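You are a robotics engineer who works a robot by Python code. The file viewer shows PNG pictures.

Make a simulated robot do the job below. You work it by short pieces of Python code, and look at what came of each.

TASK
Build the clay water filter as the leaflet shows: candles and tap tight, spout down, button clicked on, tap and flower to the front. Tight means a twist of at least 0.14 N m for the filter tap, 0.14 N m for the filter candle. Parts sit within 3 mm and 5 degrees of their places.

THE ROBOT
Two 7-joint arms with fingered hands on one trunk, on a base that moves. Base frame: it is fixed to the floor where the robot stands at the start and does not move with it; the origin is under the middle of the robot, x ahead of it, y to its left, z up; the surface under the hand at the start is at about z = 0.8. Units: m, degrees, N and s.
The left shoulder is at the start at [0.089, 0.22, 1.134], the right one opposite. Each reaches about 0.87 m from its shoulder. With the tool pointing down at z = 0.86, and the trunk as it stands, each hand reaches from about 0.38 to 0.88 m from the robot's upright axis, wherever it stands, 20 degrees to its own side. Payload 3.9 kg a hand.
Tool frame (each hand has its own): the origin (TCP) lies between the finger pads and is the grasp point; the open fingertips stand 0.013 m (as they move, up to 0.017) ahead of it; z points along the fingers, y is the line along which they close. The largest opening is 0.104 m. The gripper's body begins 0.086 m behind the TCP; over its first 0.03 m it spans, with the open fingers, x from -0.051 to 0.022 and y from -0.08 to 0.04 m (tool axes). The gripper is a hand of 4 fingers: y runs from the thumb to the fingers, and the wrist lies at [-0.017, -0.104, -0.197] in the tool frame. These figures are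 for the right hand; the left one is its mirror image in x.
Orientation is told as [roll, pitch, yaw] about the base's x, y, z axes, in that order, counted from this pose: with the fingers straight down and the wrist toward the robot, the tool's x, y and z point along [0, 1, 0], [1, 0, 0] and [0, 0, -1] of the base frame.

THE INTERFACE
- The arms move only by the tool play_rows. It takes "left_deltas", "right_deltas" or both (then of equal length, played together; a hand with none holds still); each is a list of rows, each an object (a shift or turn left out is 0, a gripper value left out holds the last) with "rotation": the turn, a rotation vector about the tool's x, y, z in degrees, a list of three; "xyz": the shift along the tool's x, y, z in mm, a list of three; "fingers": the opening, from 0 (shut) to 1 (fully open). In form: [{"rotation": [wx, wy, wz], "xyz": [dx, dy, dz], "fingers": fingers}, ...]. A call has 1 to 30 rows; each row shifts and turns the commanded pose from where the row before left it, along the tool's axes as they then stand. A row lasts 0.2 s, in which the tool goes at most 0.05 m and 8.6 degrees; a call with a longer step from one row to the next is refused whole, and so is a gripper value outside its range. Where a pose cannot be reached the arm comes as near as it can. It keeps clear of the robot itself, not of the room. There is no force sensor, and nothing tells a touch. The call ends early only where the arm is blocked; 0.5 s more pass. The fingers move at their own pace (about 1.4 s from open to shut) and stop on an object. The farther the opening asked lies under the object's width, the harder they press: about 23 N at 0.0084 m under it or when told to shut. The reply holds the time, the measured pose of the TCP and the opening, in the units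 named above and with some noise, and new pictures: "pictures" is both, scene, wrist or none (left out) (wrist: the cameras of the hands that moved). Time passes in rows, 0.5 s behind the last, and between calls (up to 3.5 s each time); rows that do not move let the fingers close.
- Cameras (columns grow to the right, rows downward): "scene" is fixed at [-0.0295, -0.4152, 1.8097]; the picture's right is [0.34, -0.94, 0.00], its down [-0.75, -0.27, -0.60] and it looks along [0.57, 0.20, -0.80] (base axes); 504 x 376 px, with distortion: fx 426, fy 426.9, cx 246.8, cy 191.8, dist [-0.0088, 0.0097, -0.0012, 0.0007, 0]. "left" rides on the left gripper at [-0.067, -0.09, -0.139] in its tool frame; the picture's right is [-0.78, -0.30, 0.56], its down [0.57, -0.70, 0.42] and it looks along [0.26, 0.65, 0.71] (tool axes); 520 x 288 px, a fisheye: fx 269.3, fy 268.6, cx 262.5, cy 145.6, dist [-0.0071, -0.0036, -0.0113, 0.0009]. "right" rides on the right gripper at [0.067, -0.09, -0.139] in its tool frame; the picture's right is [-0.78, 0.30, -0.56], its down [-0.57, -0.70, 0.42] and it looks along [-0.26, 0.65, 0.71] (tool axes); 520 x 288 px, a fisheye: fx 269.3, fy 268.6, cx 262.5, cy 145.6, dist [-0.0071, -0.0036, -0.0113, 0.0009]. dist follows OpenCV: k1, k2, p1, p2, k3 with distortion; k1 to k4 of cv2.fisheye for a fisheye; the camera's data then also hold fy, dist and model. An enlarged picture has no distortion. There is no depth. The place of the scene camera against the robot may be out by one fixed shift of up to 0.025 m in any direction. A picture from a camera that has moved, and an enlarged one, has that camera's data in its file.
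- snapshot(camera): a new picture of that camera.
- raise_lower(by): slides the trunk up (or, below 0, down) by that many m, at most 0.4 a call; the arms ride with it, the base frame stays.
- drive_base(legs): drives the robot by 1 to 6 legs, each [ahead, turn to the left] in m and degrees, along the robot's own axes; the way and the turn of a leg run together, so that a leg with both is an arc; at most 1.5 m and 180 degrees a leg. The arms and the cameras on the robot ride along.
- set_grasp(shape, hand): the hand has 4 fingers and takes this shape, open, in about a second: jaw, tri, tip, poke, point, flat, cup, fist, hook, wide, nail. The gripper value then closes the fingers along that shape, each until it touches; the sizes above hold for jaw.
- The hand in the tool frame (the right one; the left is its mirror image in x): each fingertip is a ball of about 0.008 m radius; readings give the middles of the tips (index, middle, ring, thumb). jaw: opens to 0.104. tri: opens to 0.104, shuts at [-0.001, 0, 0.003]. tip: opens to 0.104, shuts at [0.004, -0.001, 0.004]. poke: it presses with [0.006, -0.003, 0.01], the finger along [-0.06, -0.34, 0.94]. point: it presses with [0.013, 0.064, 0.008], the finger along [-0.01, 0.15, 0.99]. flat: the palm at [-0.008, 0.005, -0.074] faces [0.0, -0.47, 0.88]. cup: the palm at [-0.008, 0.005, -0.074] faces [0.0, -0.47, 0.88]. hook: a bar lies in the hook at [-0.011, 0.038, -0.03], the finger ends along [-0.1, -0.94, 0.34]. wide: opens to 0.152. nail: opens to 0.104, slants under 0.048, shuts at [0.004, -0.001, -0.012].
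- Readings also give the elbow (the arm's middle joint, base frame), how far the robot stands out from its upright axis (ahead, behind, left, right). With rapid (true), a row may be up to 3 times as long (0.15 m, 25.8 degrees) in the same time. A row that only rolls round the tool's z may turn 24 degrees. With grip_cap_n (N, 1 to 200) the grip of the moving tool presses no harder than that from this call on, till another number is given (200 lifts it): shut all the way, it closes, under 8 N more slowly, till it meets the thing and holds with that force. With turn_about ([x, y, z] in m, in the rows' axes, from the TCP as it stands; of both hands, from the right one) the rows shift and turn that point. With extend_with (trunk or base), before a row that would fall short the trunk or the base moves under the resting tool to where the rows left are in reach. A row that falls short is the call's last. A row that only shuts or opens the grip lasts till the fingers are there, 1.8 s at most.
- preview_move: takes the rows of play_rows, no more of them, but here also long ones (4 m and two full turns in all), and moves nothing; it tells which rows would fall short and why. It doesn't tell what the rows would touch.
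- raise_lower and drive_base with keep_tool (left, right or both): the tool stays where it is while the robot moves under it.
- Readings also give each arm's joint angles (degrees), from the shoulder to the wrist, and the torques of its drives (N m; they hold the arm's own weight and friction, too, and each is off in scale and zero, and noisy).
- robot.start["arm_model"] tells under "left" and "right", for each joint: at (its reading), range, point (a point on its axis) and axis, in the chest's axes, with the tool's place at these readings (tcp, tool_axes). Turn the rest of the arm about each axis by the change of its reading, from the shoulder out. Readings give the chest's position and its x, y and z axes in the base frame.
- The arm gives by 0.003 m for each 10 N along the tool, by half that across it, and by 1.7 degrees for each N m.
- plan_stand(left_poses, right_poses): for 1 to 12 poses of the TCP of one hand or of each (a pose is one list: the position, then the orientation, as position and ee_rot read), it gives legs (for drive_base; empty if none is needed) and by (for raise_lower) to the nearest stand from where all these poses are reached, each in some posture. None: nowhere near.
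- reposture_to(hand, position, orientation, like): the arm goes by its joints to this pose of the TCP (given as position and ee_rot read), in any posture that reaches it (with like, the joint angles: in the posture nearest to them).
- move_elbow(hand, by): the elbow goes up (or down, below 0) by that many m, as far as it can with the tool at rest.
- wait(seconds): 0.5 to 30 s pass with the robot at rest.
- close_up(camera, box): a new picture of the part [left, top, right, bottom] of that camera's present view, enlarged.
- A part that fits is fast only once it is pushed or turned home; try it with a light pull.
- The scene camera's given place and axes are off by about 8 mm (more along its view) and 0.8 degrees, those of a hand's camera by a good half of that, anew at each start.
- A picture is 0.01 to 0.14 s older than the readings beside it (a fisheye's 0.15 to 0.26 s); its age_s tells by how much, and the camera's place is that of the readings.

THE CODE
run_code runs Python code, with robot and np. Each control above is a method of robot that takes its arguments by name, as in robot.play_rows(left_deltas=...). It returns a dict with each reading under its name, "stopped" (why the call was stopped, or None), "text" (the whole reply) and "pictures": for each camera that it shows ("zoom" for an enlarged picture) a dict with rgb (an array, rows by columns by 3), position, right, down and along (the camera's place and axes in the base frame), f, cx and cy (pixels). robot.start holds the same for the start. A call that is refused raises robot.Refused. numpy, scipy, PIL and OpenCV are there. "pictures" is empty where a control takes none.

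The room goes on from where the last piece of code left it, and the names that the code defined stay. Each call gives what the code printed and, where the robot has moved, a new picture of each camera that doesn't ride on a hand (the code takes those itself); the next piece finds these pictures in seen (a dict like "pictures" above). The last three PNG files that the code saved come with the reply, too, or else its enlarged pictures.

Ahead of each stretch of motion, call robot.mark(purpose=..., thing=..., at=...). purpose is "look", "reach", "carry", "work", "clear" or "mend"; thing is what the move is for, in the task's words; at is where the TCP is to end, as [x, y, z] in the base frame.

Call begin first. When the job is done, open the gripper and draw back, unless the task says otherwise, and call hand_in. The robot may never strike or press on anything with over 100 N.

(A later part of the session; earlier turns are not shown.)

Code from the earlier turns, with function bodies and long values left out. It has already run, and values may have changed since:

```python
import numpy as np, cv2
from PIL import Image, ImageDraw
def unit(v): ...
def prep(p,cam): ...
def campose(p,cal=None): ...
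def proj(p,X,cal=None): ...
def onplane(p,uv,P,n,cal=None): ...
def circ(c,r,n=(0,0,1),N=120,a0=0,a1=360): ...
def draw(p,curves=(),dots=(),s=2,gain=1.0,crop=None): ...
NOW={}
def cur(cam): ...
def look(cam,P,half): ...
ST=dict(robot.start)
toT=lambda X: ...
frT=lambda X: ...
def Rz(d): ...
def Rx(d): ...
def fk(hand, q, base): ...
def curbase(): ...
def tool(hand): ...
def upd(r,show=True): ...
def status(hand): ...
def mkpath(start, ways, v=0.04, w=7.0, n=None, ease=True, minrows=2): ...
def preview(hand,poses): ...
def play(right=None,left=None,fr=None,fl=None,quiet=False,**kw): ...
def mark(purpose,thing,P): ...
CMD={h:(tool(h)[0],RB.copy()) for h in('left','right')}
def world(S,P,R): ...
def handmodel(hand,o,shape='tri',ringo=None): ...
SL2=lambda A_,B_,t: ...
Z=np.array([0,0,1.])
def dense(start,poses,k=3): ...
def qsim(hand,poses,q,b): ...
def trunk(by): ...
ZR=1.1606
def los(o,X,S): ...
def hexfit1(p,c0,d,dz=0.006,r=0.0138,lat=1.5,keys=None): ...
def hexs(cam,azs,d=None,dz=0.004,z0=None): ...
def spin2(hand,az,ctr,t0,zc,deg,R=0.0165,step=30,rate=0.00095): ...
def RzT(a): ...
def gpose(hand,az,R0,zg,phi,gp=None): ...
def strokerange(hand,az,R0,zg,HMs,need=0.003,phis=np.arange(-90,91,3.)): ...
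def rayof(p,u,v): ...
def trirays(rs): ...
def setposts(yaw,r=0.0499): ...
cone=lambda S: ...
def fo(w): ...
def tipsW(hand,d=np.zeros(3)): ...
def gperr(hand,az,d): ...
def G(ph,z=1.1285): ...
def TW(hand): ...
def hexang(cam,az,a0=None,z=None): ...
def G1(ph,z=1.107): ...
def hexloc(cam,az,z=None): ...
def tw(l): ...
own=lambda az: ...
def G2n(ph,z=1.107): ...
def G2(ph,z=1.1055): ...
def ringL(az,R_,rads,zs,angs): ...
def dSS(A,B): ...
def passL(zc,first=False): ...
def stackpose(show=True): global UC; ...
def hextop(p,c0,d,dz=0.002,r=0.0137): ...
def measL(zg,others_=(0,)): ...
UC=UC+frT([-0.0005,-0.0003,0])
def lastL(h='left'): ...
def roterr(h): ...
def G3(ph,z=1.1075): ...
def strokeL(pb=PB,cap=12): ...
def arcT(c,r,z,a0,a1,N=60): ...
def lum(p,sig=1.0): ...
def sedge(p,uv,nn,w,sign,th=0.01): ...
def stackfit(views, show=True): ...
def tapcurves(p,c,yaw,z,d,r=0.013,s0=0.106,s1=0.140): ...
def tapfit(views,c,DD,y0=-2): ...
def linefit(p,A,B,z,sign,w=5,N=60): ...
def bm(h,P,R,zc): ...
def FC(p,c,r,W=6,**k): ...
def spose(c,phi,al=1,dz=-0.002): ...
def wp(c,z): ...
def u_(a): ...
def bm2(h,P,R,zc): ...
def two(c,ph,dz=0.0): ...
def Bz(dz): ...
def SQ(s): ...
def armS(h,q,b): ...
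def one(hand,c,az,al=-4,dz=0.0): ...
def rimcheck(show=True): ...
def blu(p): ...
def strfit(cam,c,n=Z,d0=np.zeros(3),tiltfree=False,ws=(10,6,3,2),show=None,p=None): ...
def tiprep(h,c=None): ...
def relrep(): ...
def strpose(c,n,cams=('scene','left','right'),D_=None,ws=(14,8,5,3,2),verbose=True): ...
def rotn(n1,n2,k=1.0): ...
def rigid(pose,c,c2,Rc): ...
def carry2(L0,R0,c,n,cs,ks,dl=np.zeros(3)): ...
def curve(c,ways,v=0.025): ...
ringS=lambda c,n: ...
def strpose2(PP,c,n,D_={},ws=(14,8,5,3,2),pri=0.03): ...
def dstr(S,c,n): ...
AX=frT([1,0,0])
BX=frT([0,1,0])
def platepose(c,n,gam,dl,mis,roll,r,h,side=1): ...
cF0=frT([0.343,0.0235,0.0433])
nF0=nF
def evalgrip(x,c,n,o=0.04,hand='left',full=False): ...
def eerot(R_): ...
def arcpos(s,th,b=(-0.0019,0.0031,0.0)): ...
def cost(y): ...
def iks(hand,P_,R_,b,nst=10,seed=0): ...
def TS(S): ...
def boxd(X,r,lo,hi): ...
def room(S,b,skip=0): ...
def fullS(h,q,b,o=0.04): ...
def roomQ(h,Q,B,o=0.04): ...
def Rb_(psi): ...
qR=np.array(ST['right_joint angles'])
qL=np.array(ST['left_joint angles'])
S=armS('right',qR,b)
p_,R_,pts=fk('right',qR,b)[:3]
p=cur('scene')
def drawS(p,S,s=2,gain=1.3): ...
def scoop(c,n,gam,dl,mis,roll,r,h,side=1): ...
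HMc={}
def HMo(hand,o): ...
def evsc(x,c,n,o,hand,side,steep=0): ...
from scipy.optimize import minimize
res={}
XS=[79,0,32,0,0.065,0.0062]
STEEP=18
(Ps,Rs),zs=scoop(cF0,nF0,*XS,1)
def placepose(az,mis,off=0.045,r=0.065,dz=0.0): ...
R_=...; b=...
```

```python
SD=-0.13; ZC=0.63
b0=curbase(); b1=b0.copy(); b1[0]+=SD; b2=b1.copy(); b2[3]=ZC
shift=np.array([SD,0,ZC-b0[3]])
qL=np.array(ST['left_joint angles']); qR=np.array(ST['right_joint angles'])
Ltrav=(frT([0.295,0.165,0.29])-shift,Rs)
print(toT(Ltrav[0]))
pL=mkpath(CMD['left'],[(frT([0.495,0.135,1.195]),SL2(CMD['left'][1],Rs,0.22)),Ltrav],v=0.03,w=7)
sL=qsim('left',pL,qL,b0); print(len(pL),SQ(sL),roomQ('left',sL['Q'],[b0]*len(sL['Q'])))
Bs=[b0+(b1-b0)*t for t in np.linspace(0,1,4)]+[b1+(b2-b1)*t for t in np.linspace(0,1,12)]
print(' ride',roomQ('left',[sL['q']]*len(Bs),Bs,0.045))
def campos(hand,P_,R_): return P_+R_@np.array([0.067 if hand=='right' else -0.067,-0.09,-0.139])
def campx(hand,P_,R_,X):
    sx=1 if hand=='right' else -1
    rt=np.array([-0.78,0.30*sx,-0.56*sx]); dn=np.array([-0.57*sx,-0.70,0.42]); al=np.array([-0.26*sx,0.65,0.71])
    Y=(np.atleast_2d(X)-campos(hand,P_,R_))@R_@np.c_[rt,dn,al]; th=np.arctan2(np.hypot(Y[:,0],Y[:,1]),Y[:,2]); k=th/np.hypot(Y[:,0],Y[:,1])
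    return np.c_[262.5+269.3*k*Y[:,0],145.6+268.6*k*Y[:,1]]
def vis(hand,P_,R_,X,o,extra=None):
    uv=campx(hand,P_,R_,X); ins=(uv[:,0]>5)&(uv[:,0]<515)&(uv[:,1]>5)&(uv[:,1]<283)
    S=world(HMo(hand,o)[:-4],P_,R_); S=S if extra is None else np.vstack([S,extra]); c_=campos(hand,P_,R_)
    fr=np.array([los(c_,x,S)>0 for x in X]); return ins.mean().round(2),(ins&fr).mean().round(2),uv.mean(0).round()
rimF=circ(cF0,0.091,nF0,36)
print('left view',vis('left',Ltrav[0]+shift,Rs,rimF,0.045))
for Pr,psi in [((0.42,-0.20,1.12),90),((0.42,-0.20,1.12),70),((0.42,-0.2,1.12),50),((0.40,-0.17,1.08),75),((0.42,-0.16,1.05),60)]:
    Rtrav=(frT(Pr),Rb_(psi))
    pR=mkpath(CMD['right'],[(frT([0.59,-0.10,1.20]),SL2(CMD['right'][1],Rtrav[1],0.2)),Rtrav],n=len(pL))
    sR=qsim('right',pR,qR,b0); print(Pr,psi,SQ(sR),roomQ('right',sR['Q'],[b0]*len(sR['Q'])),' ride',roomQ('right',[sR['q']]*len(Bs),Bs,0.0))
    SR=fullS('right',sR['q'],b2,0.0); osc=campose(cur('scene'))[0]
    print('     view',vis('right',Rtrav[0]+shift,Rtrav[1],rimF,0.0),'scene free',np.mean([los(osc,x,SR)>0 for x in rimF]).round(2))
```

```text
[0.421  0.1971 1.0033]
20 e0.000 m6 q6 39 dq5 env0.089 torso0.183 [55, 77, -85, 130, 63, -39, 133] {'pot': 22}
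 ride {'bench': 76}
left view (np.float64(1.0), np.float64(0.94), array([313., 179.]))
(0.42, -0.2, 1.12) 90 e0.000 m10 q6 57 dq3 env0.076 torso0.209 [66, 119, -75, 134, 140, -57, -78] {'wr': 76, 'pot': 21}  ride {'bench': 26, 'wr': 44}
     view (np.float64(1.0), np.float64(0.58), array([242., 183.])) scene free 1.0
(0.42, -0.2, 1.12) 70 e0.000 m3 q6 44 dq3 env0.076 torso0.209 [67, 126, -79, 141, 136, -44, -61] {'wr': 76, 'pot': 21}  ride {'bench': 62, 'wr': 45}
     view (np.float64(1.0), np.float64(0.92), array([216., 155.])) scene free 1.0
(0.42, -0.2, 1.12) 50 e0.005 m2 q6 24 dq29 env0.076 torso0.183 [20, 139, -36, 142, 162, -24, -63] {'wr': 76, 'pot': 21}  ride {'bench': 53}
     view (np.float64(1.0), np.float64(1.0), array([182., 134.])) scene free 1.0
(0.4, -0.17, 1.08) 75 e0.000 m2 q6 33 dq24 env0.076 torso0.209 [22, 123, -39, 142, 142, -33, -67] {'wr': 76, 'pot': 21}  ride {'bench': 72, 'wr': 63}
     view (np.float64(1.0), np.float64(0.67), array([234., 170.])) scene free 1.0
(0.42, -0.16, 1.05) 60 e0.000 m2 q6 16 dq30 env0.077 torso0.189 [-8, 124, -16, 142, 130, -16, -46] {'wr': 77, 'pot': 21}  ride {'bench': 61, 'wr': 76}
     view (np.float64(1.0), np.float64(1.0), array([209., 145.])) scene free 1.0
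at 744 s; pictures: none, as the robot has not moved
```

```python
SD=-0.14; ZC=0.63
b1=b0.copy(); b1[0]+=SD; b2=b1.copy(); b2[3]=ZC; dzv=np.array([0,0,ZC-b0[3]]); dxv=np.array([SD,0,0])
Bd=[b0+(b1-b0)*t for t in np.linspace(0,1,8)]; Bv=[b1+(b2-b1)*t for t in np.linspace(0,1,14)]
print('drive',roomQ('left',[qL]*8,Bd,0.0),roomQ('right',[qR]*8,Bd,0.0))
L1=(CMD['left'][0]+dxv,CMD['left'][1]); R1=(CMD['right'][0]+dxv,CMD['right'][1])
for Pl in [(0.305,0.15,0.25),(0.305,0.16,0.20),(0.31,0.14,0.30)]:
    Ltrav=(frT(Pl)-dzv,Rs)
    pL=mkpath(L1,[(frT([0.36,0.12,1.12]),SL2(L1[1],Rs,0.35)),Ltrav],v=0.035,w=7)
    sL=qsim('left',pL,qL,b1); print(Pl,len(pL),SQ(sL),roomQ('left',sL['Q'],[b1]*len(sL['Q'])),' ride',roomQ('left',[sL['q']]*len(Bv),Bv,0.045),vis('left',Ltrav[0]+dzv,Rs,rimF,0.045))
for Pr,psi in [((0.33,-0.2,0.30),60),((0.32,-0.2,0.26),70),((0.33,-0.22,0.26),55),((0.33,-0.18,0.32),45)]:
    Rtrav=(frT(Pr)-dzv,Rb_(psi))
    pR=mkpath(R1,[(frT([0.41,-0.15,1.12]),SL2(R1[1],Rtrav[1],0.4)),Rtrav],n=len(pL))
    sR=qsim('right',pR,qR,b1); print(Pr,psi,SQ(sR),roomQ('right',sR['Q'],[b1]*len(sR['Q'])),' ride',roomQ('right',[sR['q']]*len(Bv),Bv,0.0))
    SR=fullS('right',sR['q'],b2,0.0)
    print('     view',vis('right',Rtrav[0]+dzv,Rtrav[1],rimF,0.0),'scene free',np.mean([los(osc,x,SR)>0 for x in rimF]).round(2))
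```

```text
drive {'pot': 15} {'pot': 15}
(0.305, 0.15, 0.25) 20 e0.000 m16 q6 42 dq5 env0.135 torso0.183 [47, 68, -80, 122, 59, -42, 132] {'pot': 79}  ride {'bench': 66} (np.float64(1.0), np.float64(0.89), array([312., 184.]))
(0.305, 0.16, 0.2) 20 e0.000 m16 q6 38 dq5 env0.137 torso0.183 [43, 64, -81, 115, 56, -38, 129] {'pot': 79}  ride {'bench': 66} (np.float64(1.0), np.float64(0.92), array([330., 195.]))
(0.31, 0.14, 0.3) 20 e0.000 m16 q6 44 dq5 env0.134 torso0.183 [53, 71, -78, 127, 64, -45, 134] {'pot': 78}  ride {'bench': 61} (np.float64(1.0), np.float64(0.83), array([296., 177.]))
(0.33, -0.2, 0.3) 60 e0.000 m9 q6 23 dq4 env0.044 torso0.209 [55, 106, -85, 135, 105, -23, -36] {'wr': 44, 'pot': 49}  ride {'bench': 25, 'wr': 44}
     view (np.float64(1.0), np.float64(1.0), array([201., 127.])) scene free 1.0
(0.32, -0.2, 0.26) 70 e0.000 m15 q6 26 dq4 env0.049 torso0.209 [52, 100, -85, 129, 114, -26, -54] {'wr': 49, 'pot': 49}  ride {'bench': 35, 'wr': 49}
     view (np.float64(1.0), np.float64(0.75), array([233., 130.])) scene free 1.0
(0.33, -0.22, 0.26) 55 e0.000 m12 q6 16 dq5 env0.043 torso0.209 [52, 104, -90, 132, 97, -16, -30] {'wr': 43, 'pot': 49}  ride {'bench': 23, 'wr': 43}
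     view (np.float64(1.0), np.float64(1.0), array([201., 103.])) scene free 1.0
(0.33, -0.18, 0.32) 45 e0.000 m2 q6 18 dq10 env0.041 torso0.196 [53, 108, -88, 142, 63, -18, 15] {'wr': 41, 'pot': 49}  ride {'bench': 22, 'wr': 41}
     view (np.float64(1.0), np.float64(1.0), array([168., 131.])) scene free 1.0
at 744 s; pictures: none, as the robot has not moved
```

```python
p=cur('scene')
for uv in [(503,305),(425,375),(503,375),(503,340),(465,375)]:
    print(uv,toT(onplane(p,np.array(uv,float),frT([0,-0.59,0]),BX)).round(3))
z=robot.close_up(camera='scene',box=[384,256,504,376])
pl=cur('left')
z=robot.close_up(camera='left',box=[400,0,520,150])
```

```text
(503, 305) [ 0.537 -0.59   1.151]
(425, 375) [ 0.513 -0.59   0.809]
(503, 375) [ 0.384 -0.59   1.233]
(503, 340) [ 0.452 -0.59   1.197]
(465, 375) [ 0.43  -0.59   1.083]
at 744 s; pictures: 2108_zoom.png, 2110_zoom.png
```

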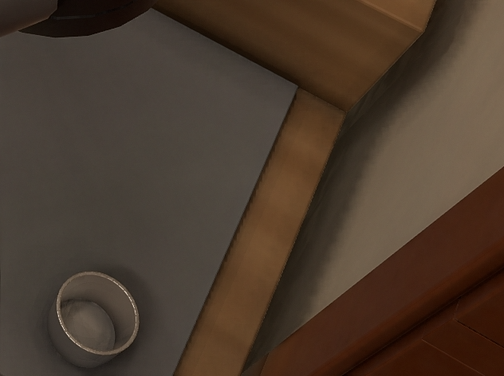

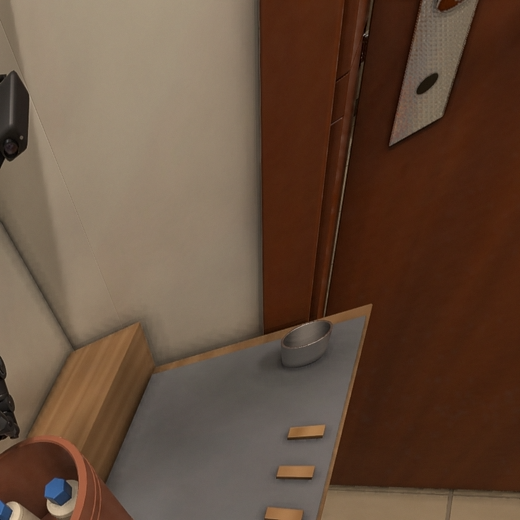

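```python
zp_=z['pictures']['zoom']; pz=prep(zp_,'left')
for uv in [(332,484),(519,492)]: print('door foot',toT(onplane(pz,np.array(uv,float),np.zeros(3),Z)).round(3))
bw=toT(onplane(pz,np.array((332,484),float),np.zeros(3),Z))[1]
for uv in [(390,146),(443,117),(428,84),(450,3)]: print('plate',toT(onplane(pz,np.array(uv,float),frT([0,bw,0]),BX)).round(3))
z2=robot.close_up(camera='left',box=[380,0,520,40])
z3=robot.close_up(camera='left',box=[500,0,520,200])
```

```text
door foot [ 0.383 -0.703  0.   ]
door foot [ 0.073 -0.698  0.   ]
plate [ 0.428 -0.703  0.961]
plate [ 0.389 -0.703  0.96 ]
plate [ 0.409 -0.703  1.005]
plate [ 0.408 -0.703  1.066]
at 744 s; pictures: 2111_zoom.png, 2112_zoom.png
```

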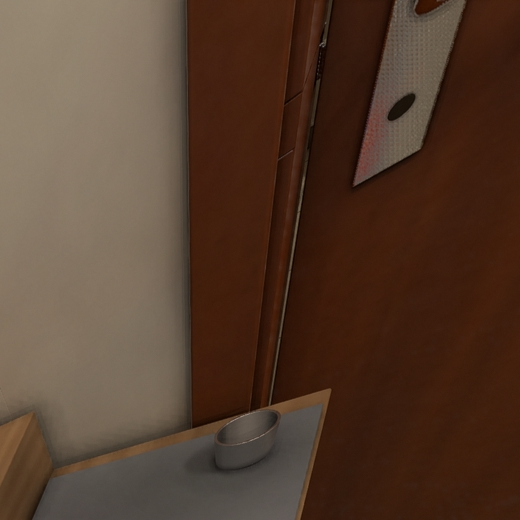

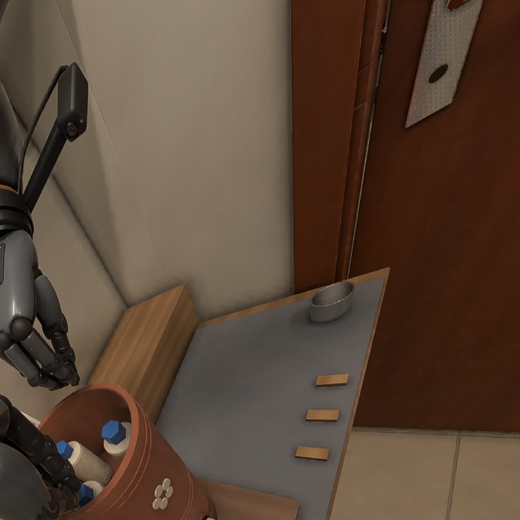

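```python
def basetf(bA,bB):
    Rr=RzT(bB[2]-bA[2]); return lambda ps:(np.r_[bB[:2],0]+Rr@(ps[0]-np.r_[bA[:2],0])+[0,0,bB[3]-bA[3]],Rr@ps[1])
print(np.round(RzT(10),3))
def drive(legs,**k):
    bA=curbase().copy(); r=robot.drive_base(legs=legs,**k); upd(r,False); bB=curbase().copy(); T_=basetf(bA,bB)
    for h in CMD: CMD[h]=T_(CMD[h])
    print('stopped',r['stopped'],'base',bB.round(4),ST['robot x, y, heading']); status('left'); status('right'); NOW.clear(); return r
mark('mend','blue strainer (fallen on the floor)',CMD['left'][0]+dxv)
r=drive([[-0.14,0]])
print(r['text'][:600])
```

```text
[[ 0.985 -0.174  0.   ]
 [ 0.174  0.985  0.   ]
 [ 0.     0.     1.   ]]
stopped None base [-0.1367  0.0005  0.1     1.3428] [-0.1369, 0.0027, 0.1]
left t 746.3 T [0.4175 0.0492 1.1898] err(mm,T) [-1.7 -3.2  0.5] rot(T) [ 0.08  0.06 -0.28] open 0.0002 
   q [91.8, 56.0, -87.2, 119.1, 60.5, -43.3, 45.6] tau [17.91, 5.77, 9.61, -1.45, -0.92, 0.53, 0.03] elbow [0.1  0.4  1.42] chest 1.3428
right t 746.3 T [ 0.5044 -0.081   1.1892] err(mm,T) [-1.4 -3.7  1.2] rot(T) [-0.4  -0.16  0.08] open 0.0 
   q [82.4, 74.6, -75.4, 89.9, 135.8, -63.0, -67.9] tau [15.12, 5.9, 8.76, -2.35, 0.03, 0.16, 0.08] elbow [ 0.24 -0.4   1.41] chest 1.3428
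t: 746.3
left_position: [0.4146, -0.0536, 1.19]
left_ee_rot: [6.0, -6.6, -52.0]
left_opening: 0.0002
left_shape: tri
left_fingertips: [[-0.0073, 0.0044, 0.0045], [0.0112, 0.0021, 0.0029], [0.0301, -0.0052, -0.0647], [0.0005, -0.0065, 0.0013]]
left_joint angles: [91.8, 56.0, -87.2, 119.1, 60.5, -43.3, 45.6]
left_joint torques: [17.91, 5.77, 9.61, -1.45, -0.92, 0.53, 0.03]
left_elbow: [0.1945, 0.3648, 1.4196]
right_position: [0.4686, -0.2029, 1.1879]
right_ee_rot: [-6.4, -5.3, 89.5]
right_opening: 0.0
right_shape: tri
right_fingertips: [[0.0077, 0.0043, 0.0041], [-0.0108, 0.0019, 0.0025], [-0.03
at 746 s; pictures: scene
```

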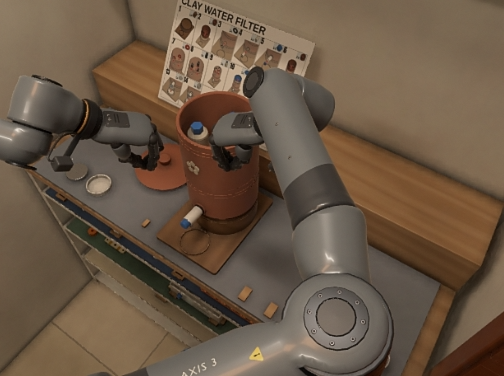

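```python
b1=curbase(); b2=b1.copy(); b2[3]=ZC; dzv=np.array([0,0,ZC-b1[3]]); Bv=[b1+(b2-b1)*t for t in np.linspace(0,1,14)]
qL=np.array(ST['left_joint angles']); qR=np.array(ST['right_joint angles'])
L1=CMD['left']; R1=CMD['right']
Ltrav=(frT((0.31,0.15,0.21))-dzv,Rs); Rtrav=(frT((0.315,-0.2,0.26))-dzv,Rb_(68))
pL=mkpath(L1,[(frT([0.36,0.11,1.11]),SL2(L1[1],Rs,0.35)),Ltrav],v=0.035,w=7)
pR=mkpath(R1,[(frT([0.40,-0.15,1.12]),SL2(R1[1],Rtrav[1],0.4)),Rtrav],n=len(pL))
sL=qsim('left',pL,qL,b1); sR=qsim('right',pR,qR,b1)
for h,s in(('left',sL),('right',sR)): print(h,len(pL),SQ(s),roomQ(h,s['Q'],[b1]*len(s['Q'])),' ride',roomQ(h,[s['q']]*len(Bv),Bv,0.045))
print(min(dSS(fullS('left',a,b1),fullS('right',c,b1)) for a,c in zip(sL['Q'],sR['Q'])))
print(preview('left',pL)); print(preview('right',pR))
print(fo(0.045))
```

```text
left 20 e0.000 m17 q6 40 dq6 env0.139 torso0.182 [43, 63, -79, 116, 55, -40, 130] {'pot': 77}  ride {'bench': 61}
right 20 e0.000 m13 q6 23 dq5 env0.048 torso0.209 [52, 101, -86, 131, 111, -23, -50] {'wr': 48, 'pot': 46}  ride {'bench': 41, 'wr': 48}
0.059578852704991955
preview: every row is in reach
left 
{'stopped': None, 'text': 'every row is in reach\nleft fingertips at the last pose, as now bent (base frame): [[0.341, 0.064, 0.921], [0.325, 0.071, 0.916], [0.316, 0.131, 0.951], [0.33, 0.064, 0.927]]', 'every row is in reach': '', 'left fingertips at the last pose, as now bent (base frame)': [[0.341, 0.064, 0.921], [0.325, 0.071, 0.916], [0.316, 0.131, 0.951], [0.33, 0.064, 0.927]], 'pictures': {}}
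preview: every row is in reach
right 
{'stopped': None, 'text': 'every row is in reach\nright fingertips at the last pose, as now bent (base frame): [[0.248, -0.27, 0.971], [0.263, -0.279, 0.972], [0.279, -0.291, 1.039], [0.251, -0.281, 0.972]]', 'every row is in reach': '', 'right fingertips at the last pose, as now bent (base frame)': [[0.248, -0.27, 0.971], [0.263, -0.279, 0.972], [0.279, -0.291, 1.039], [0.251, -0.281, 0.972]], 'pictures': {}}
0.4326923076923077
at 746 s; pictures: scene
```

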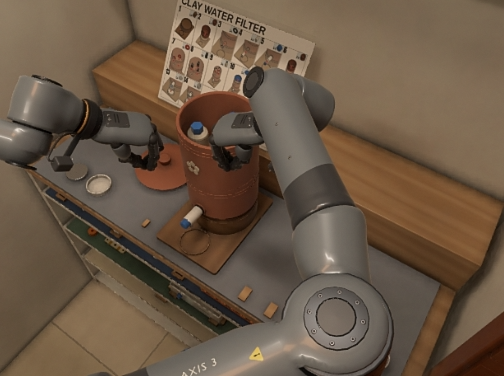

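```python
mark('mend','blue strainer (fallen on the floor)',Ltrav[0])
r=play(right=pR,left=pL,fl=fo(0.045))
b1=curbase(); qL=np.array(ST['left_joint angles']); qR=np.array(ST['right_joint angles'])
b2=b1.copy(); b2[3]=ZC; Bv=[b1+(b2-b1)*t for t in np.linspace(0,1,14)]
for h,q in(('left',qL),('right',qR)): print(h,roomQ(h,[q]*len(Bv),Bv,0.045))
print(ST['stands out'], ST['left_fingertips'])
NOW.clear()
for cam in ['left','right']:
    p=cur(cam); draw(p,[circ(cF0,0.091,nF0,90)],s=2,gain=1.6).save(f'now_{cam}.png')
```

```text
right t 750.8 T [ 0.3144 -0.2054  0.9753] err(mm,T) [-0.6 -5.4  2.5] rot(T) [-0.46 -0.45 -0.12] open 0.0 
   q [58.0, 101.9, -92.6, 131.4, 110.6, -22.9, -50.3] tau [7.49, 7.43, 6.64, 0.32, -0.32, 0.24, 0.08] elbow [ 0.12 -0.49  1.41] chest 1.343
left t 750.8 T [0.3075 0.1482 0.9249] err(mm,T) [-2.5 -1.8  2.1] rot(T) [-0.16  0.21 -0.16] open 0.044 
   q [47.5, 63.9, -84.6, 116.3, 55.5, -37.1, 132.5] tau [15.34, 6.03, 7.6, 3.14, -0.69, 0.51, -0.08] elbow [-0.    0.46  1.27] chest 1.343
left {'bench': 64}
right {'bench': 43, 'wr': 48}
[0.526, 0.235, 0.518, 0.577] [[-0.0101, 0.0304, 0.0039], [0.0115, 0.03, 0.0038], [0.0303, -0.0067, -0.0541], [0.0005, -0.0305, 0.003]]
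at 751 s; pictures: scene, now_left.png, now_right.png
```

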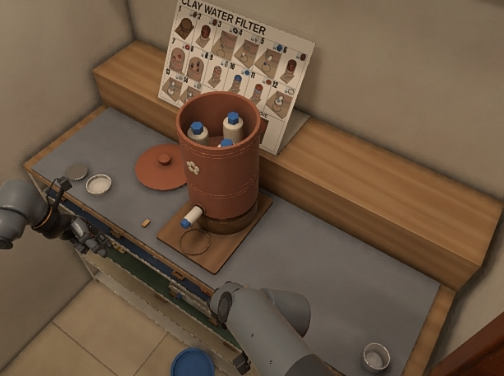

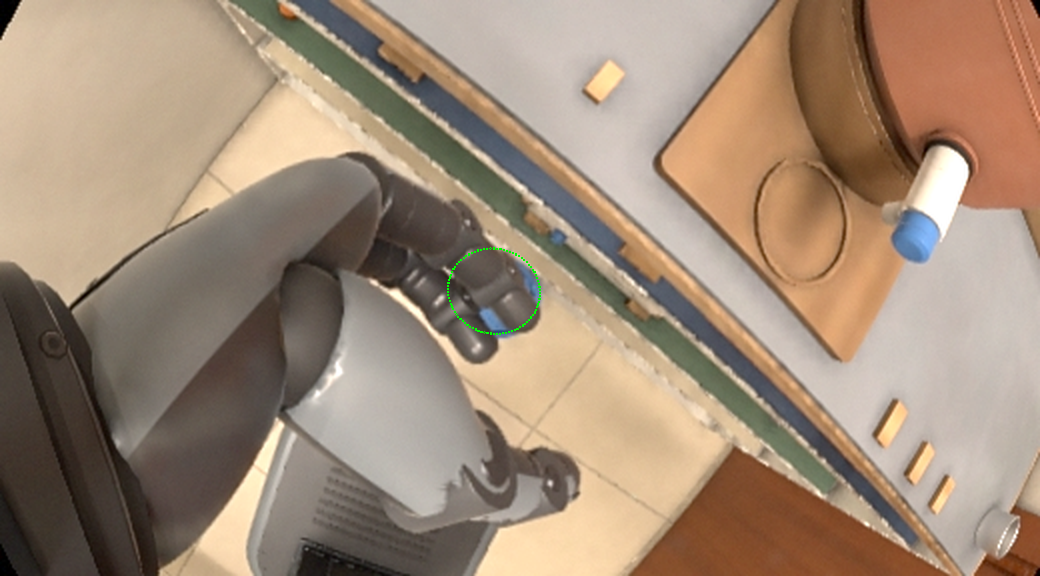

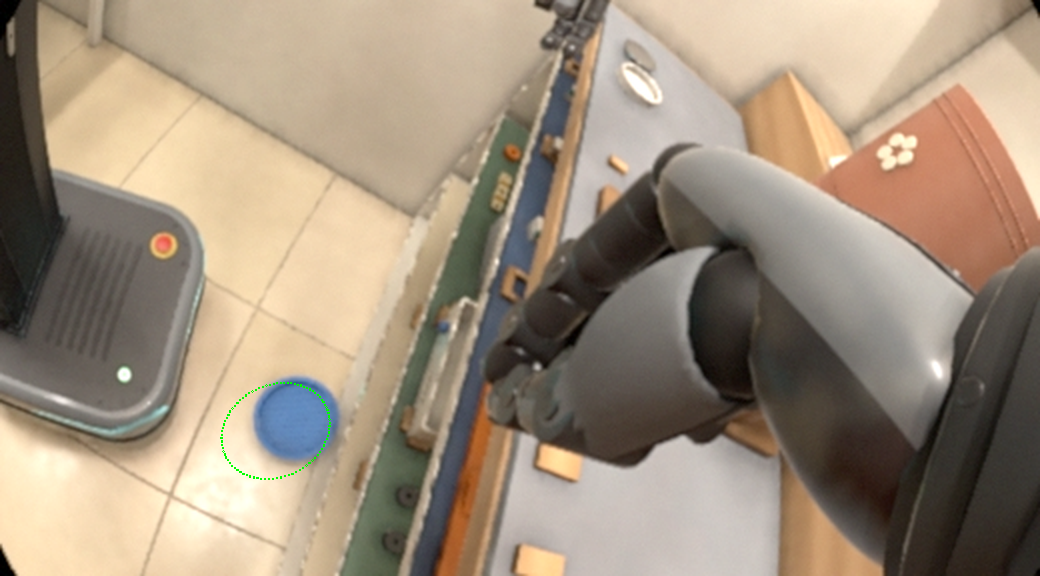

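```python
ims=[]
for cam,P_,hf in [('left',frT([0.41,-0.25,0.55]),0.42),('right',frT([0.40,0.1,0.45]),0.42)]:
    p=look(cam,P_,hf); print(toT(campose(p)[0]).round(3))
    Ls=[np.array([frT([0.41,bb,zz]) for bb in np.linspace(-0.59,0.66,120)]) for zz in (0.8155,0.0)]+[np.array([frT([0.367,-0.3,zz]) for zz in np.linspace(0.3,1.1,60)]),np.array([frT([0.41,-0.3,zz]) for zz in np.linspace(0.0,0.8155,60)]),circ(cF0,0.091,nF0,60)]
    draw(p,Ls,s=2,gain=2.0).save(f'sh_{cam}.png')
```

```text
[0.326 0.205 1.093]
[ 0.239 -0.285  1.114]
at 751 s; pictures: sh_left.png, sh_right.png
```

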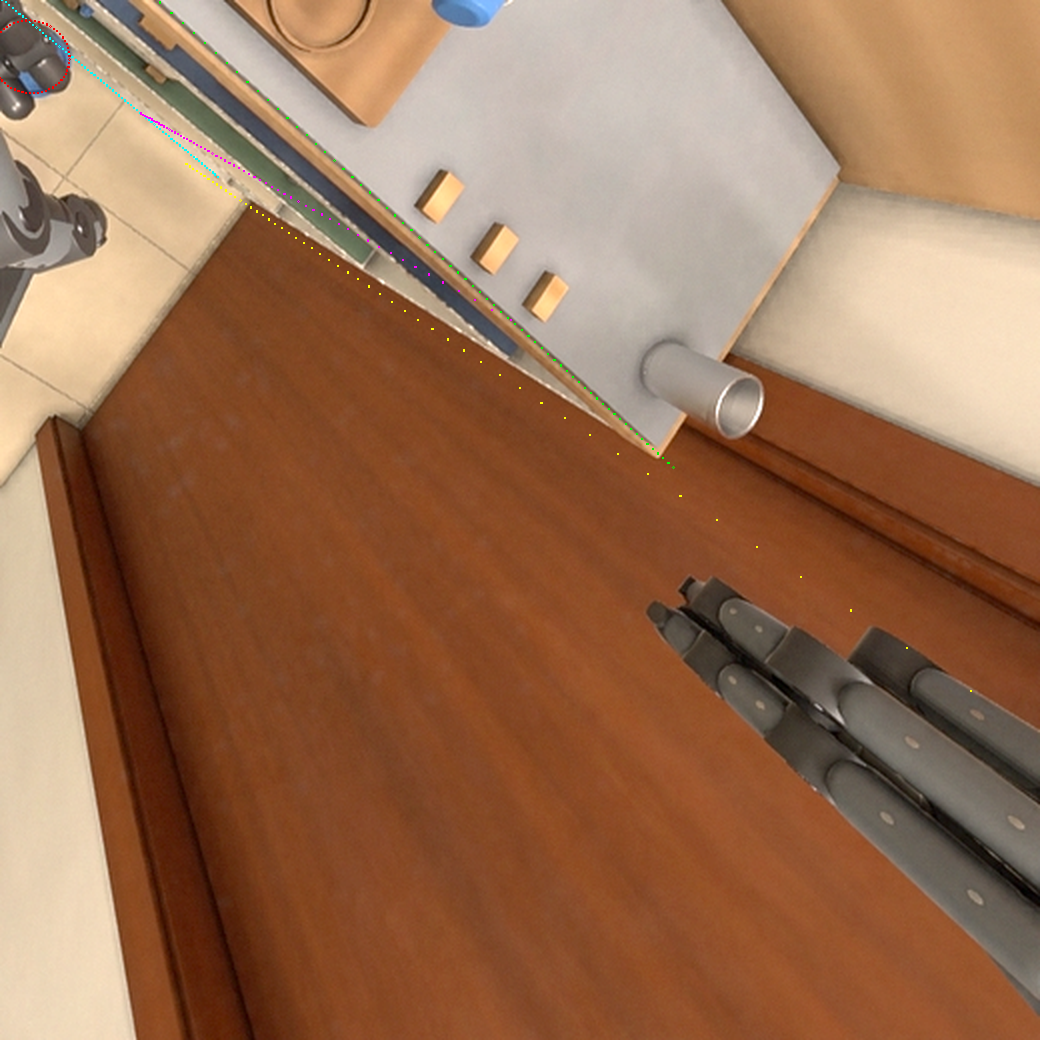

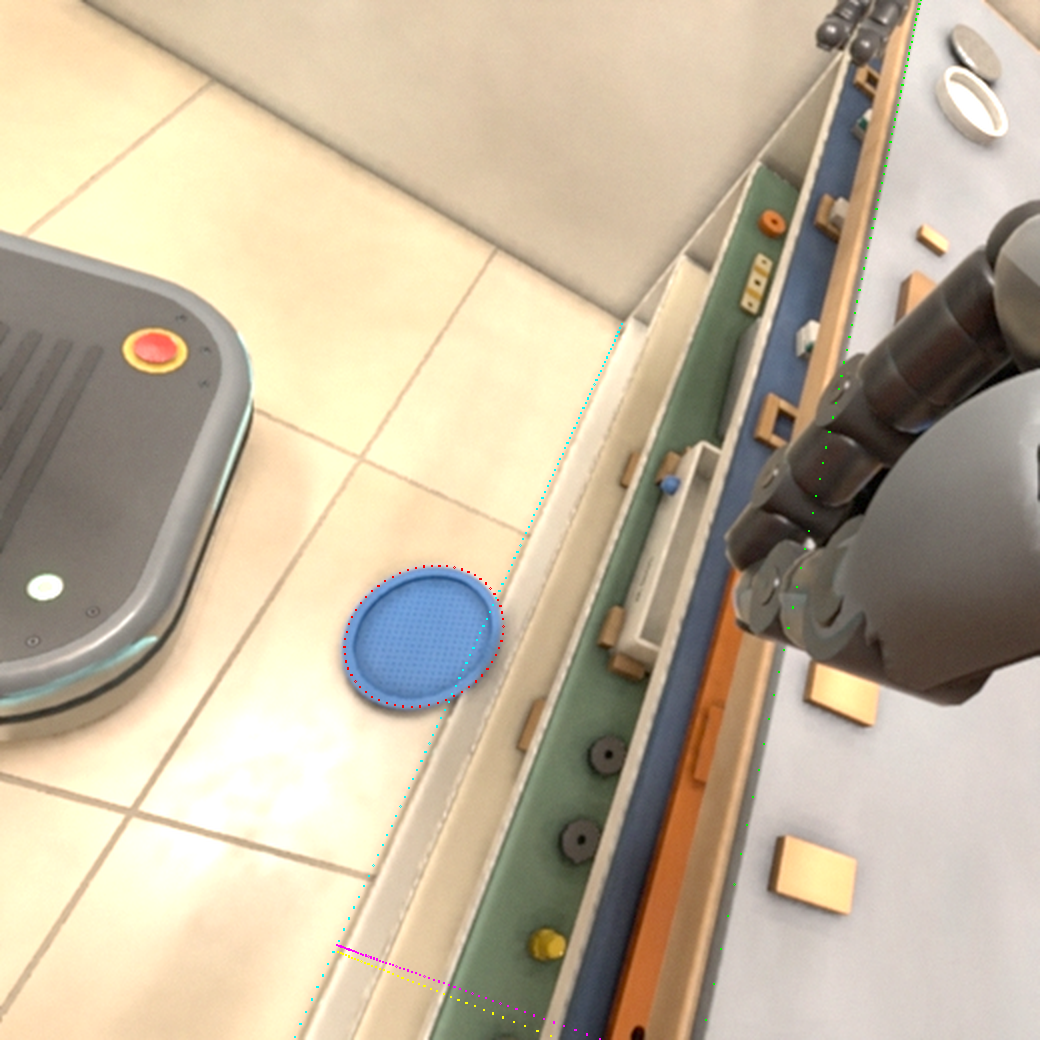

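```python
mark('mend','blue strainer (fallen on the floor)',Ltrav[0]+dzv)
r=trunk(-0.4); print(r['stopped'])
if r['stopped'] is None:
    r=trunk(ZC-ST['chest position'][2]); print(r['stopped'])
NOW.clear()
print(ST['chest position'],ST['chest axes'],ST['robot x, y, heading'])
```

```text
dz -0.3988999999999999
left t 756.0 T [0.3067 0.1477 0.5258] err(mm,T) [-3.3 -2.3  3. ] rot(T) [-0.12  0.25 -0.25] open 0.044 
   q [47.8, 63.9, -85.0, 116.3, 55.2, -36.9, 132.8] tau [15.08, 5.77, 7.3, 3.42, -0.81, 0.64, -0.08] elbow [-0.    0.46  0.87] chest 0.9441
right t 756.0 T [ 0.315  -0.2057  0.5772] err(mm,T) [-0.  -5.7  4.4] rot(T) [-0.44 -0.43 -0.06] open 0.0 
   q [60.3, 101.8, -95.1, 131.3, 110.8, -22.6, -50.6] tau [6.83, 7.62, 5.68, 0.55, -0.29, 0.3, 0.13] elbow [ 0.12 -0.49  1.01] chest 0.9441
None
dz -0.3123
left t 760.4 T [0.3055 0.1479 0.2115] err(mm,T) [-4.5 -2.1  2.8] rot(T) [-0.05  0.21 -0.28] open 0.044 
   q [47.7, 63.9, -85.0, 116.3, 55.2, -37.0, 132.8] tau [14.42, 6.61, 7.75, 3.63, -0.72, 0.4, -0.01] elbow [-0.    0.46  0.56] chest 0.6318
right t 760.4 T [ 0.3136 -0.2071  0.2629] err(mm,T) [-1.4 -7.1  4.2] rot(T) [-0.49 -0.51 -0.02] open 0.0 
   q [59.8, 101.8, -94.5, 131.3, 110.9, -22.7, -50.7] tau [7.04, 6.95, 6.11, -0.36, -0.27, 0.33, 0.09] elbow [ 0.12 -0.49  0.69] chest 0.6318
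None
[-0.1378, -0.0009, 0.6318] [[1.0, -0.0002, -0.0002], [0.0002, 1.0, 0.0], [0.0002, 0.0, 1.0]] [-0.1368, 0.0027, 0.1]
at 760 s; pictures: scene
```

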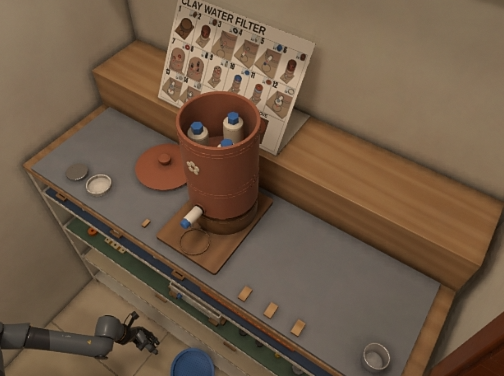

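```python
NOW.clear()
PP={'left':look('left',cF0,0.125),'right':look('right',cF0,0.125)}
c1,n1,ims=strpose2(PP,cF0,nF0)
ims[0].save('fl_l.png'); ims[1].save('fl_r.png')
for k in PP: strpose2({k:PP[k]},c1,n1,ws=(8,5,3,2),pri=0.01)
```

```text
strainer [0.3385 0.0216 0.0458] n [-0.401  0.002  0.916] tilt 23.6 pts [162, 117] res 0.3
strainer [0.3383 0.0221 0.0468] n [-0.401 -0.004  0.916] tilt 23.7 pts [162] res 0.2
strainer [0.3383 0.0193 0.0484] n [-0.4    0.007  0.917] tilt 23.6 pts [125] res 0.22
at 760 s; pictures: fl_l.png, fl_r.png
```

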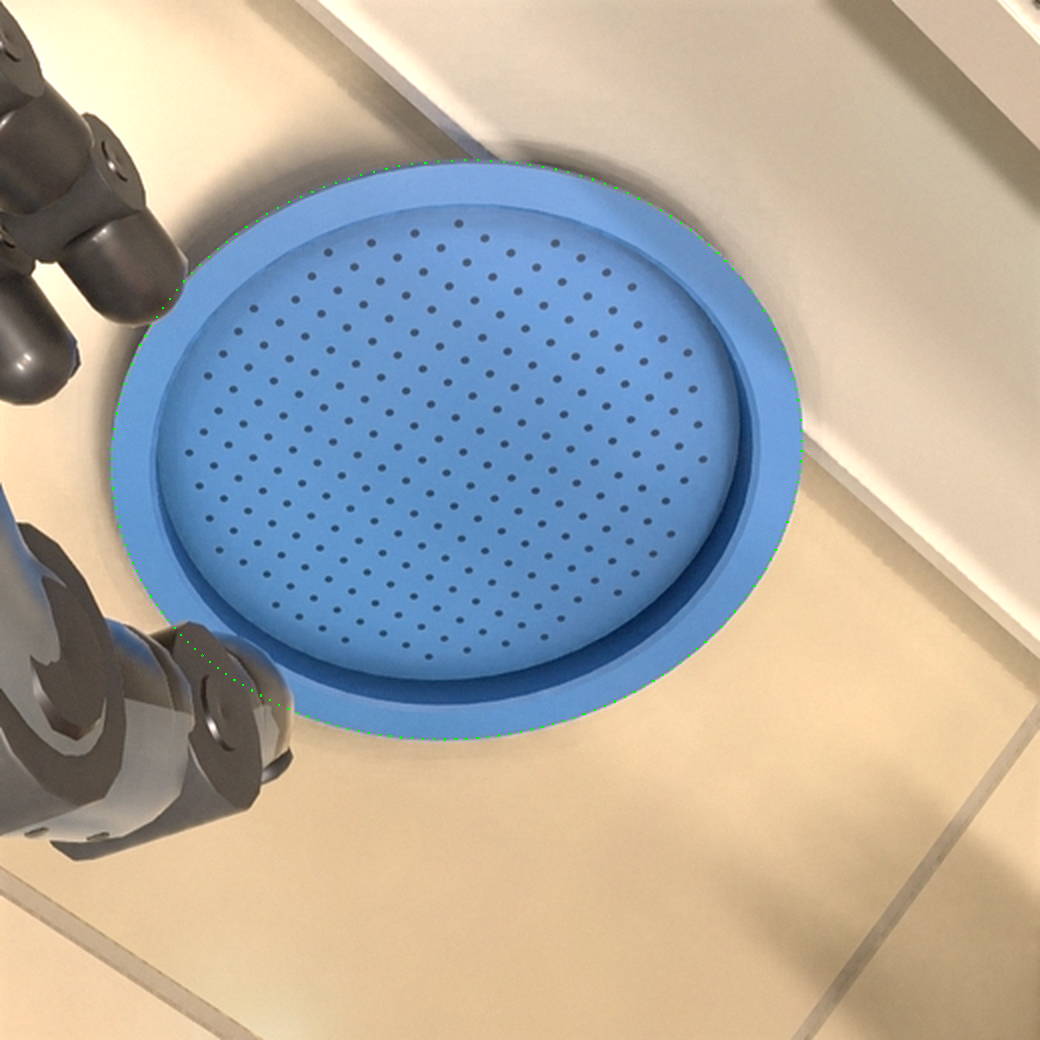

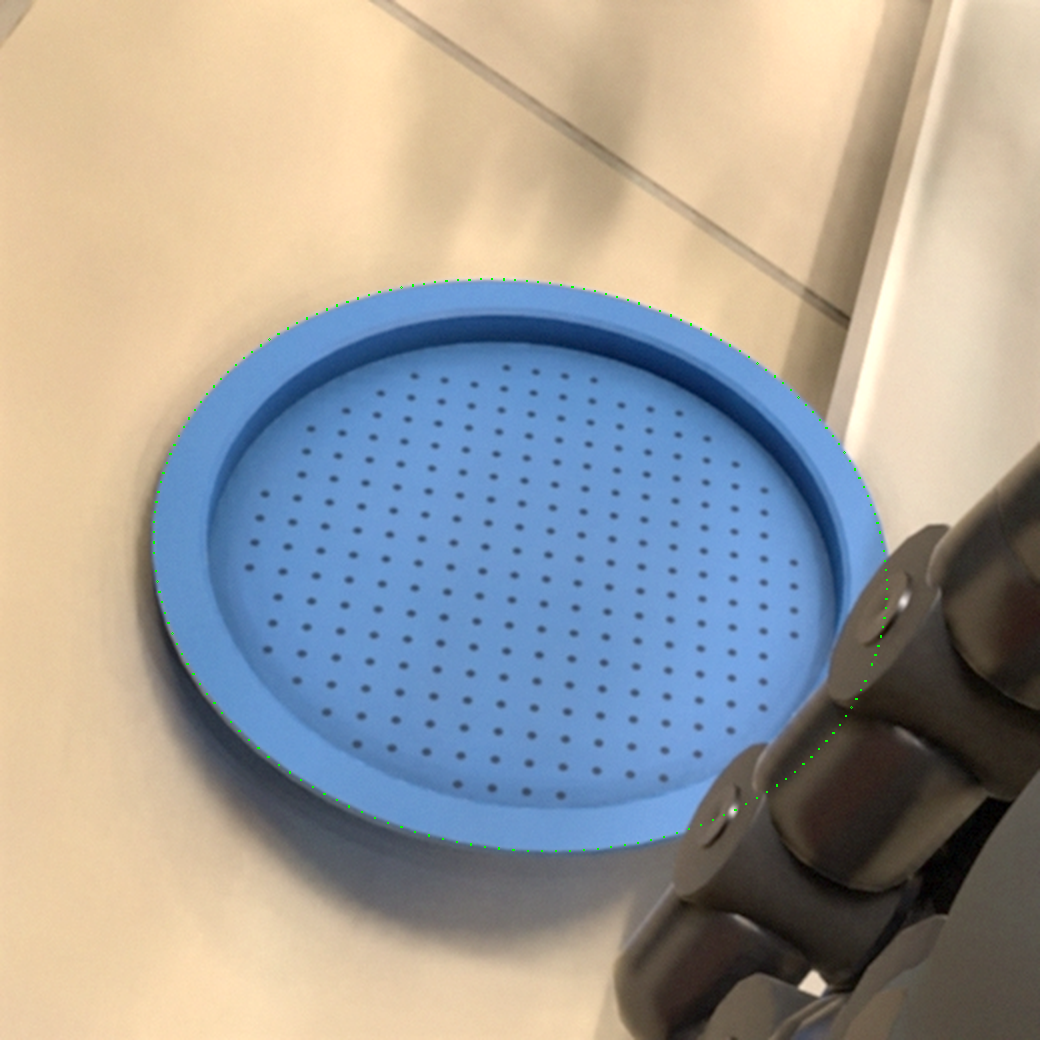

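```python
cF,nF=c1.copy(),n1.copy()
# shelf edge: top front edge seen in both views
def planeof(p,uv1,uv2):
    o=campose(p)[0]; A_=onplane(p,np.array(uv1,float)/2,np.zeros(3),Z); B_=onplane(p,np.array(uv2,float)/2,np.zeros(3),Z); n_=unit(np.cross(A_-o,B_-o)); return o,n_
for zz in (0.05,0.06,0.07):
    print(zz,[toT(onplane(PP['left'],np.array(uv,float)/2,np.array([0,0,zz]),Z)).round(3)[:2] for uv in [(320,0),(495,158),(806,428),(1038,637)]],[toT(onplane(PP['right'],np.array(uv,float)/2,np.array([0,0,zz]),Z)).round(3)[:2] for uv in [(950,0),(845,440)]])
Pm,Rm=tool('left')
p=look('left',Pm,0.08)
drawS(p,world(HMo('left',0.045)[:52],Pm,Rm),s=2,gain=1.8).save('hm.png')
best=None
for x0 in ([80,0,32,0,65,6,18],[72,10,28,0,65,6,10]):
    def f(y):
        x=[y[0],y[1],y[2],y[3],y[4]/1e3,y[5]/1e3]; c_=evsc(x,cF,nF,0.045,'left',1,y[6])*1e3
        return -min(c_[0]+2,c_[1]-7,c_[2])+0.1*max(0,y[2]-22)+0.1*abs(y[3])+0.05*max(0,abs(y[1])-8)+1.0*max(0,y[4]-65)+0.25*max(0,y[5]-6)
    y0=np.array(x0,float); r_=minimize(f,y0,method='Nelder-Mead',options=dict(maxfev=1200,initial_simplex=np.vstack([y0,y0+np.diag([8,8,8,6,-3,3,6])])))
    y=r_.x; x=[y[0],y[1],y[2],y[3],y[4]/1e3,y[5]/1e3]; print(np.round(y,1),round(r_.fun,1),(evsc(x,cF,nF,0.045,'left',1,y[6])*1e3).round(1))
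```

```text
0.05 [array([0.412, 0.132]), array([0.411, 0.069]), array([ 0.413, -0.054]), array([ 0.412, -0.159])] [array([0.414, 0.34 ]), array([0.415, 0.11 ])]
0.06 [array([0.409, 0.134]), array([0.409, 0.073]), array([ 0.41 , -0.046]), array([ 0.409, -0.148])] [array([0.409, 0.322]), array([0.41 , 0.099])]
0.07 [array([0.407, 0.136]), array([0.406, 0.077]), array([ 0.407, -0.038]), array([ 0.407, -0.137])] [array([0.404, 0.304]), array([0.405, 0.087])]
[81.2 -7.4 31.  -1.5 65.   6.  25.9] -8.6 [ 8.1 16.6  9.6]
[82.1 -5.2 30.3 -2.  65.1  6.6 15.4] -8.4 [ 7.7 16.7  9.7]
at 760 s; pictures: hm.png
```

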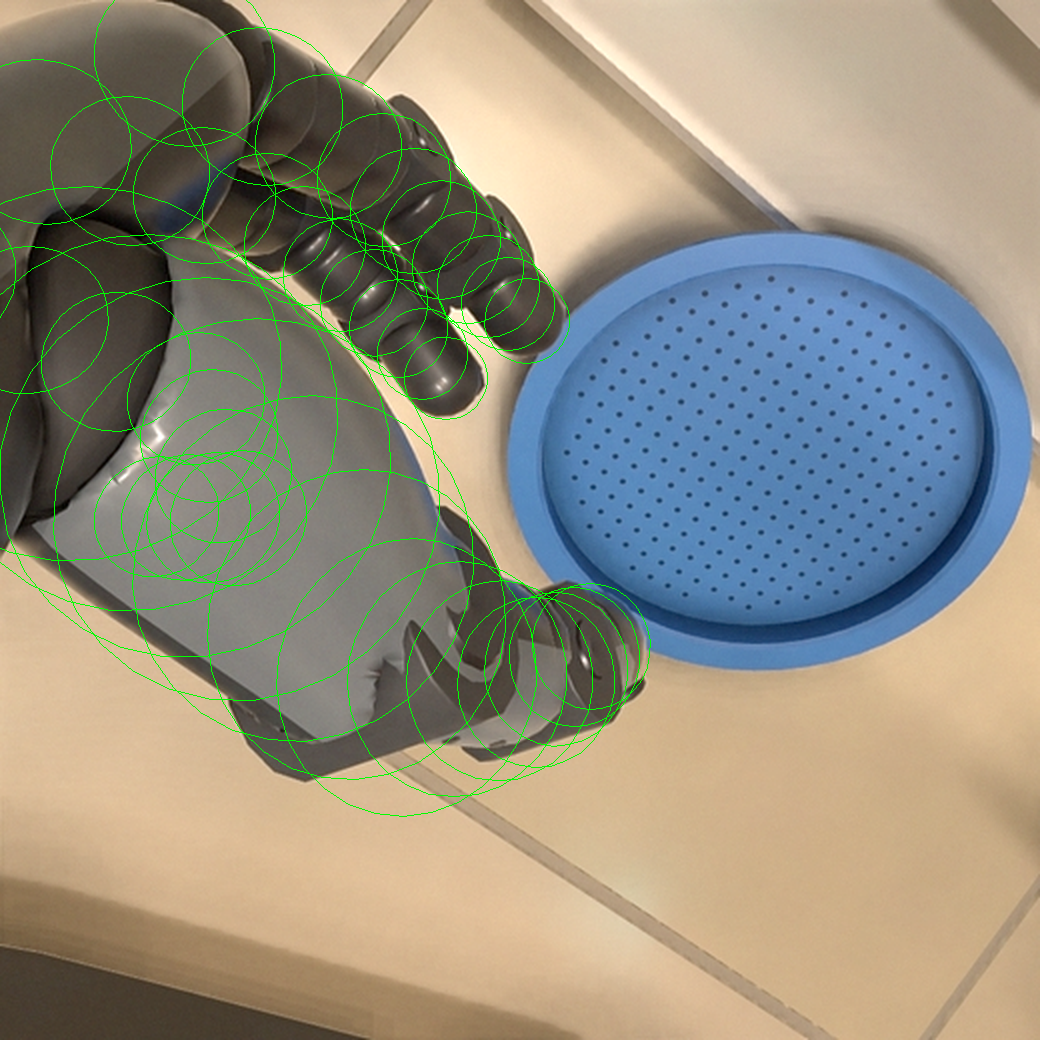

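```python
XS=[81,-5,30,-1,0.063,0.0062]; STEEP=16
print((evsc(XS,cF,nF,0.045,'left',1,STEEP)*1e3).round(1))
(Ps,Rs),zs=scoop(cF,nF,*XS,1); dS=unit(zs-nF*np.tan(np.radians(STEEP)))
print(toT(Ps).round(4),toT(dS).round(2))
erL=frT([-0.0035,-0.002,0.002])
pre=(Ps-dS*0.042+[0,0,0.003]-erL,Rs)
pL=mkpath(CMD['left'],[(pre[0]-dS*0.015+frT([-0.006,0,0.035]),Rs),pre],v=0.025)
b=curbase(); qL=np.array(ST['left_joint angles']); sL=qsim('left',pL,qL,b)
print(len(pL),SQ(sL),roomQ('left',sL['Q'],[b]*len(sL['Q']),0.045))
HMl=HMo('left',0.045)
def chk(pth,HM=None,c=None,n=None,er=0):
    HM=HMl if HM is None else HM; c=cF if c is None else c; n=nF if n is None else n
    out=[]
    for P_,R_ in pth:
        S=world(HM,P_+er,R_); out.append([(S[:,2]-S[:,3]).min(),(0.41-(S[:,:3]@AX+S[:,3])).min(),dstr(S,c,n).min()])
    return (np.array(out).min(0)*1e3).round(1)
print(chk(dense(CMD['left'],pL),er=erL))
pv=preview('left',pL)
if 'every row' in pv['text'] and chk(dense(CMD['left'],pL),er=erL).min()>8:
    mark('mend','blue strainer (fallen on the floor)',pre[0])
    r=play(left=pL)
    NOW.clear(); Pm,Rm=tool('left')
    PP={'left':look('left',cF,0.125),'right':look('right',cF+BX*0.04,0.15)}
    c2,n2,ims=strpose2({'left':PP['left']},cF,nF,ws=(8,5,3,2),pri=0.01); ims[0].save('fl_l.png')
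    drawS(PP['right'],world(HMl[:52],Pm,Rm),s=2,gain=1.8).save('fl_r.png')
```

```text
[ 7.7 16.   7.5]
[0.3509 0.0872 0.0449] [-0.11 -0.93 -0.35]
9 e0.000 m31 q6 27 dq6 env-0.035 torso0.146 [44, 36, -87, 76, 68, -27, 108] {'floor': 23, 'bench': 9}
[25.2 16.3 24.4]
preview: every row is in reach
left 
left t 762.8 T [0.355  0.1262 0.0615] err(mm,T) [-3.8 -2.2  1. ] rot(T) [-0.   -0.18 -0.15] open 0.044 
   q [45.6, 37.4, -90.5, 78.0, 66.9, -25.2, 112.2] tau [16.02, 4.68, 6.08, 2.29, -0.78, 0.59, -0.06] elbow [0.06 0.38 0.47] chest 0.6295
strainer [0.3392 0.0219 0.0461] n [-0.403 -0.001  0.915] tilt 23.7 pts [164] res 0.19
at 763 s; pictures: scene, fl_l.png, fl_r.png
```

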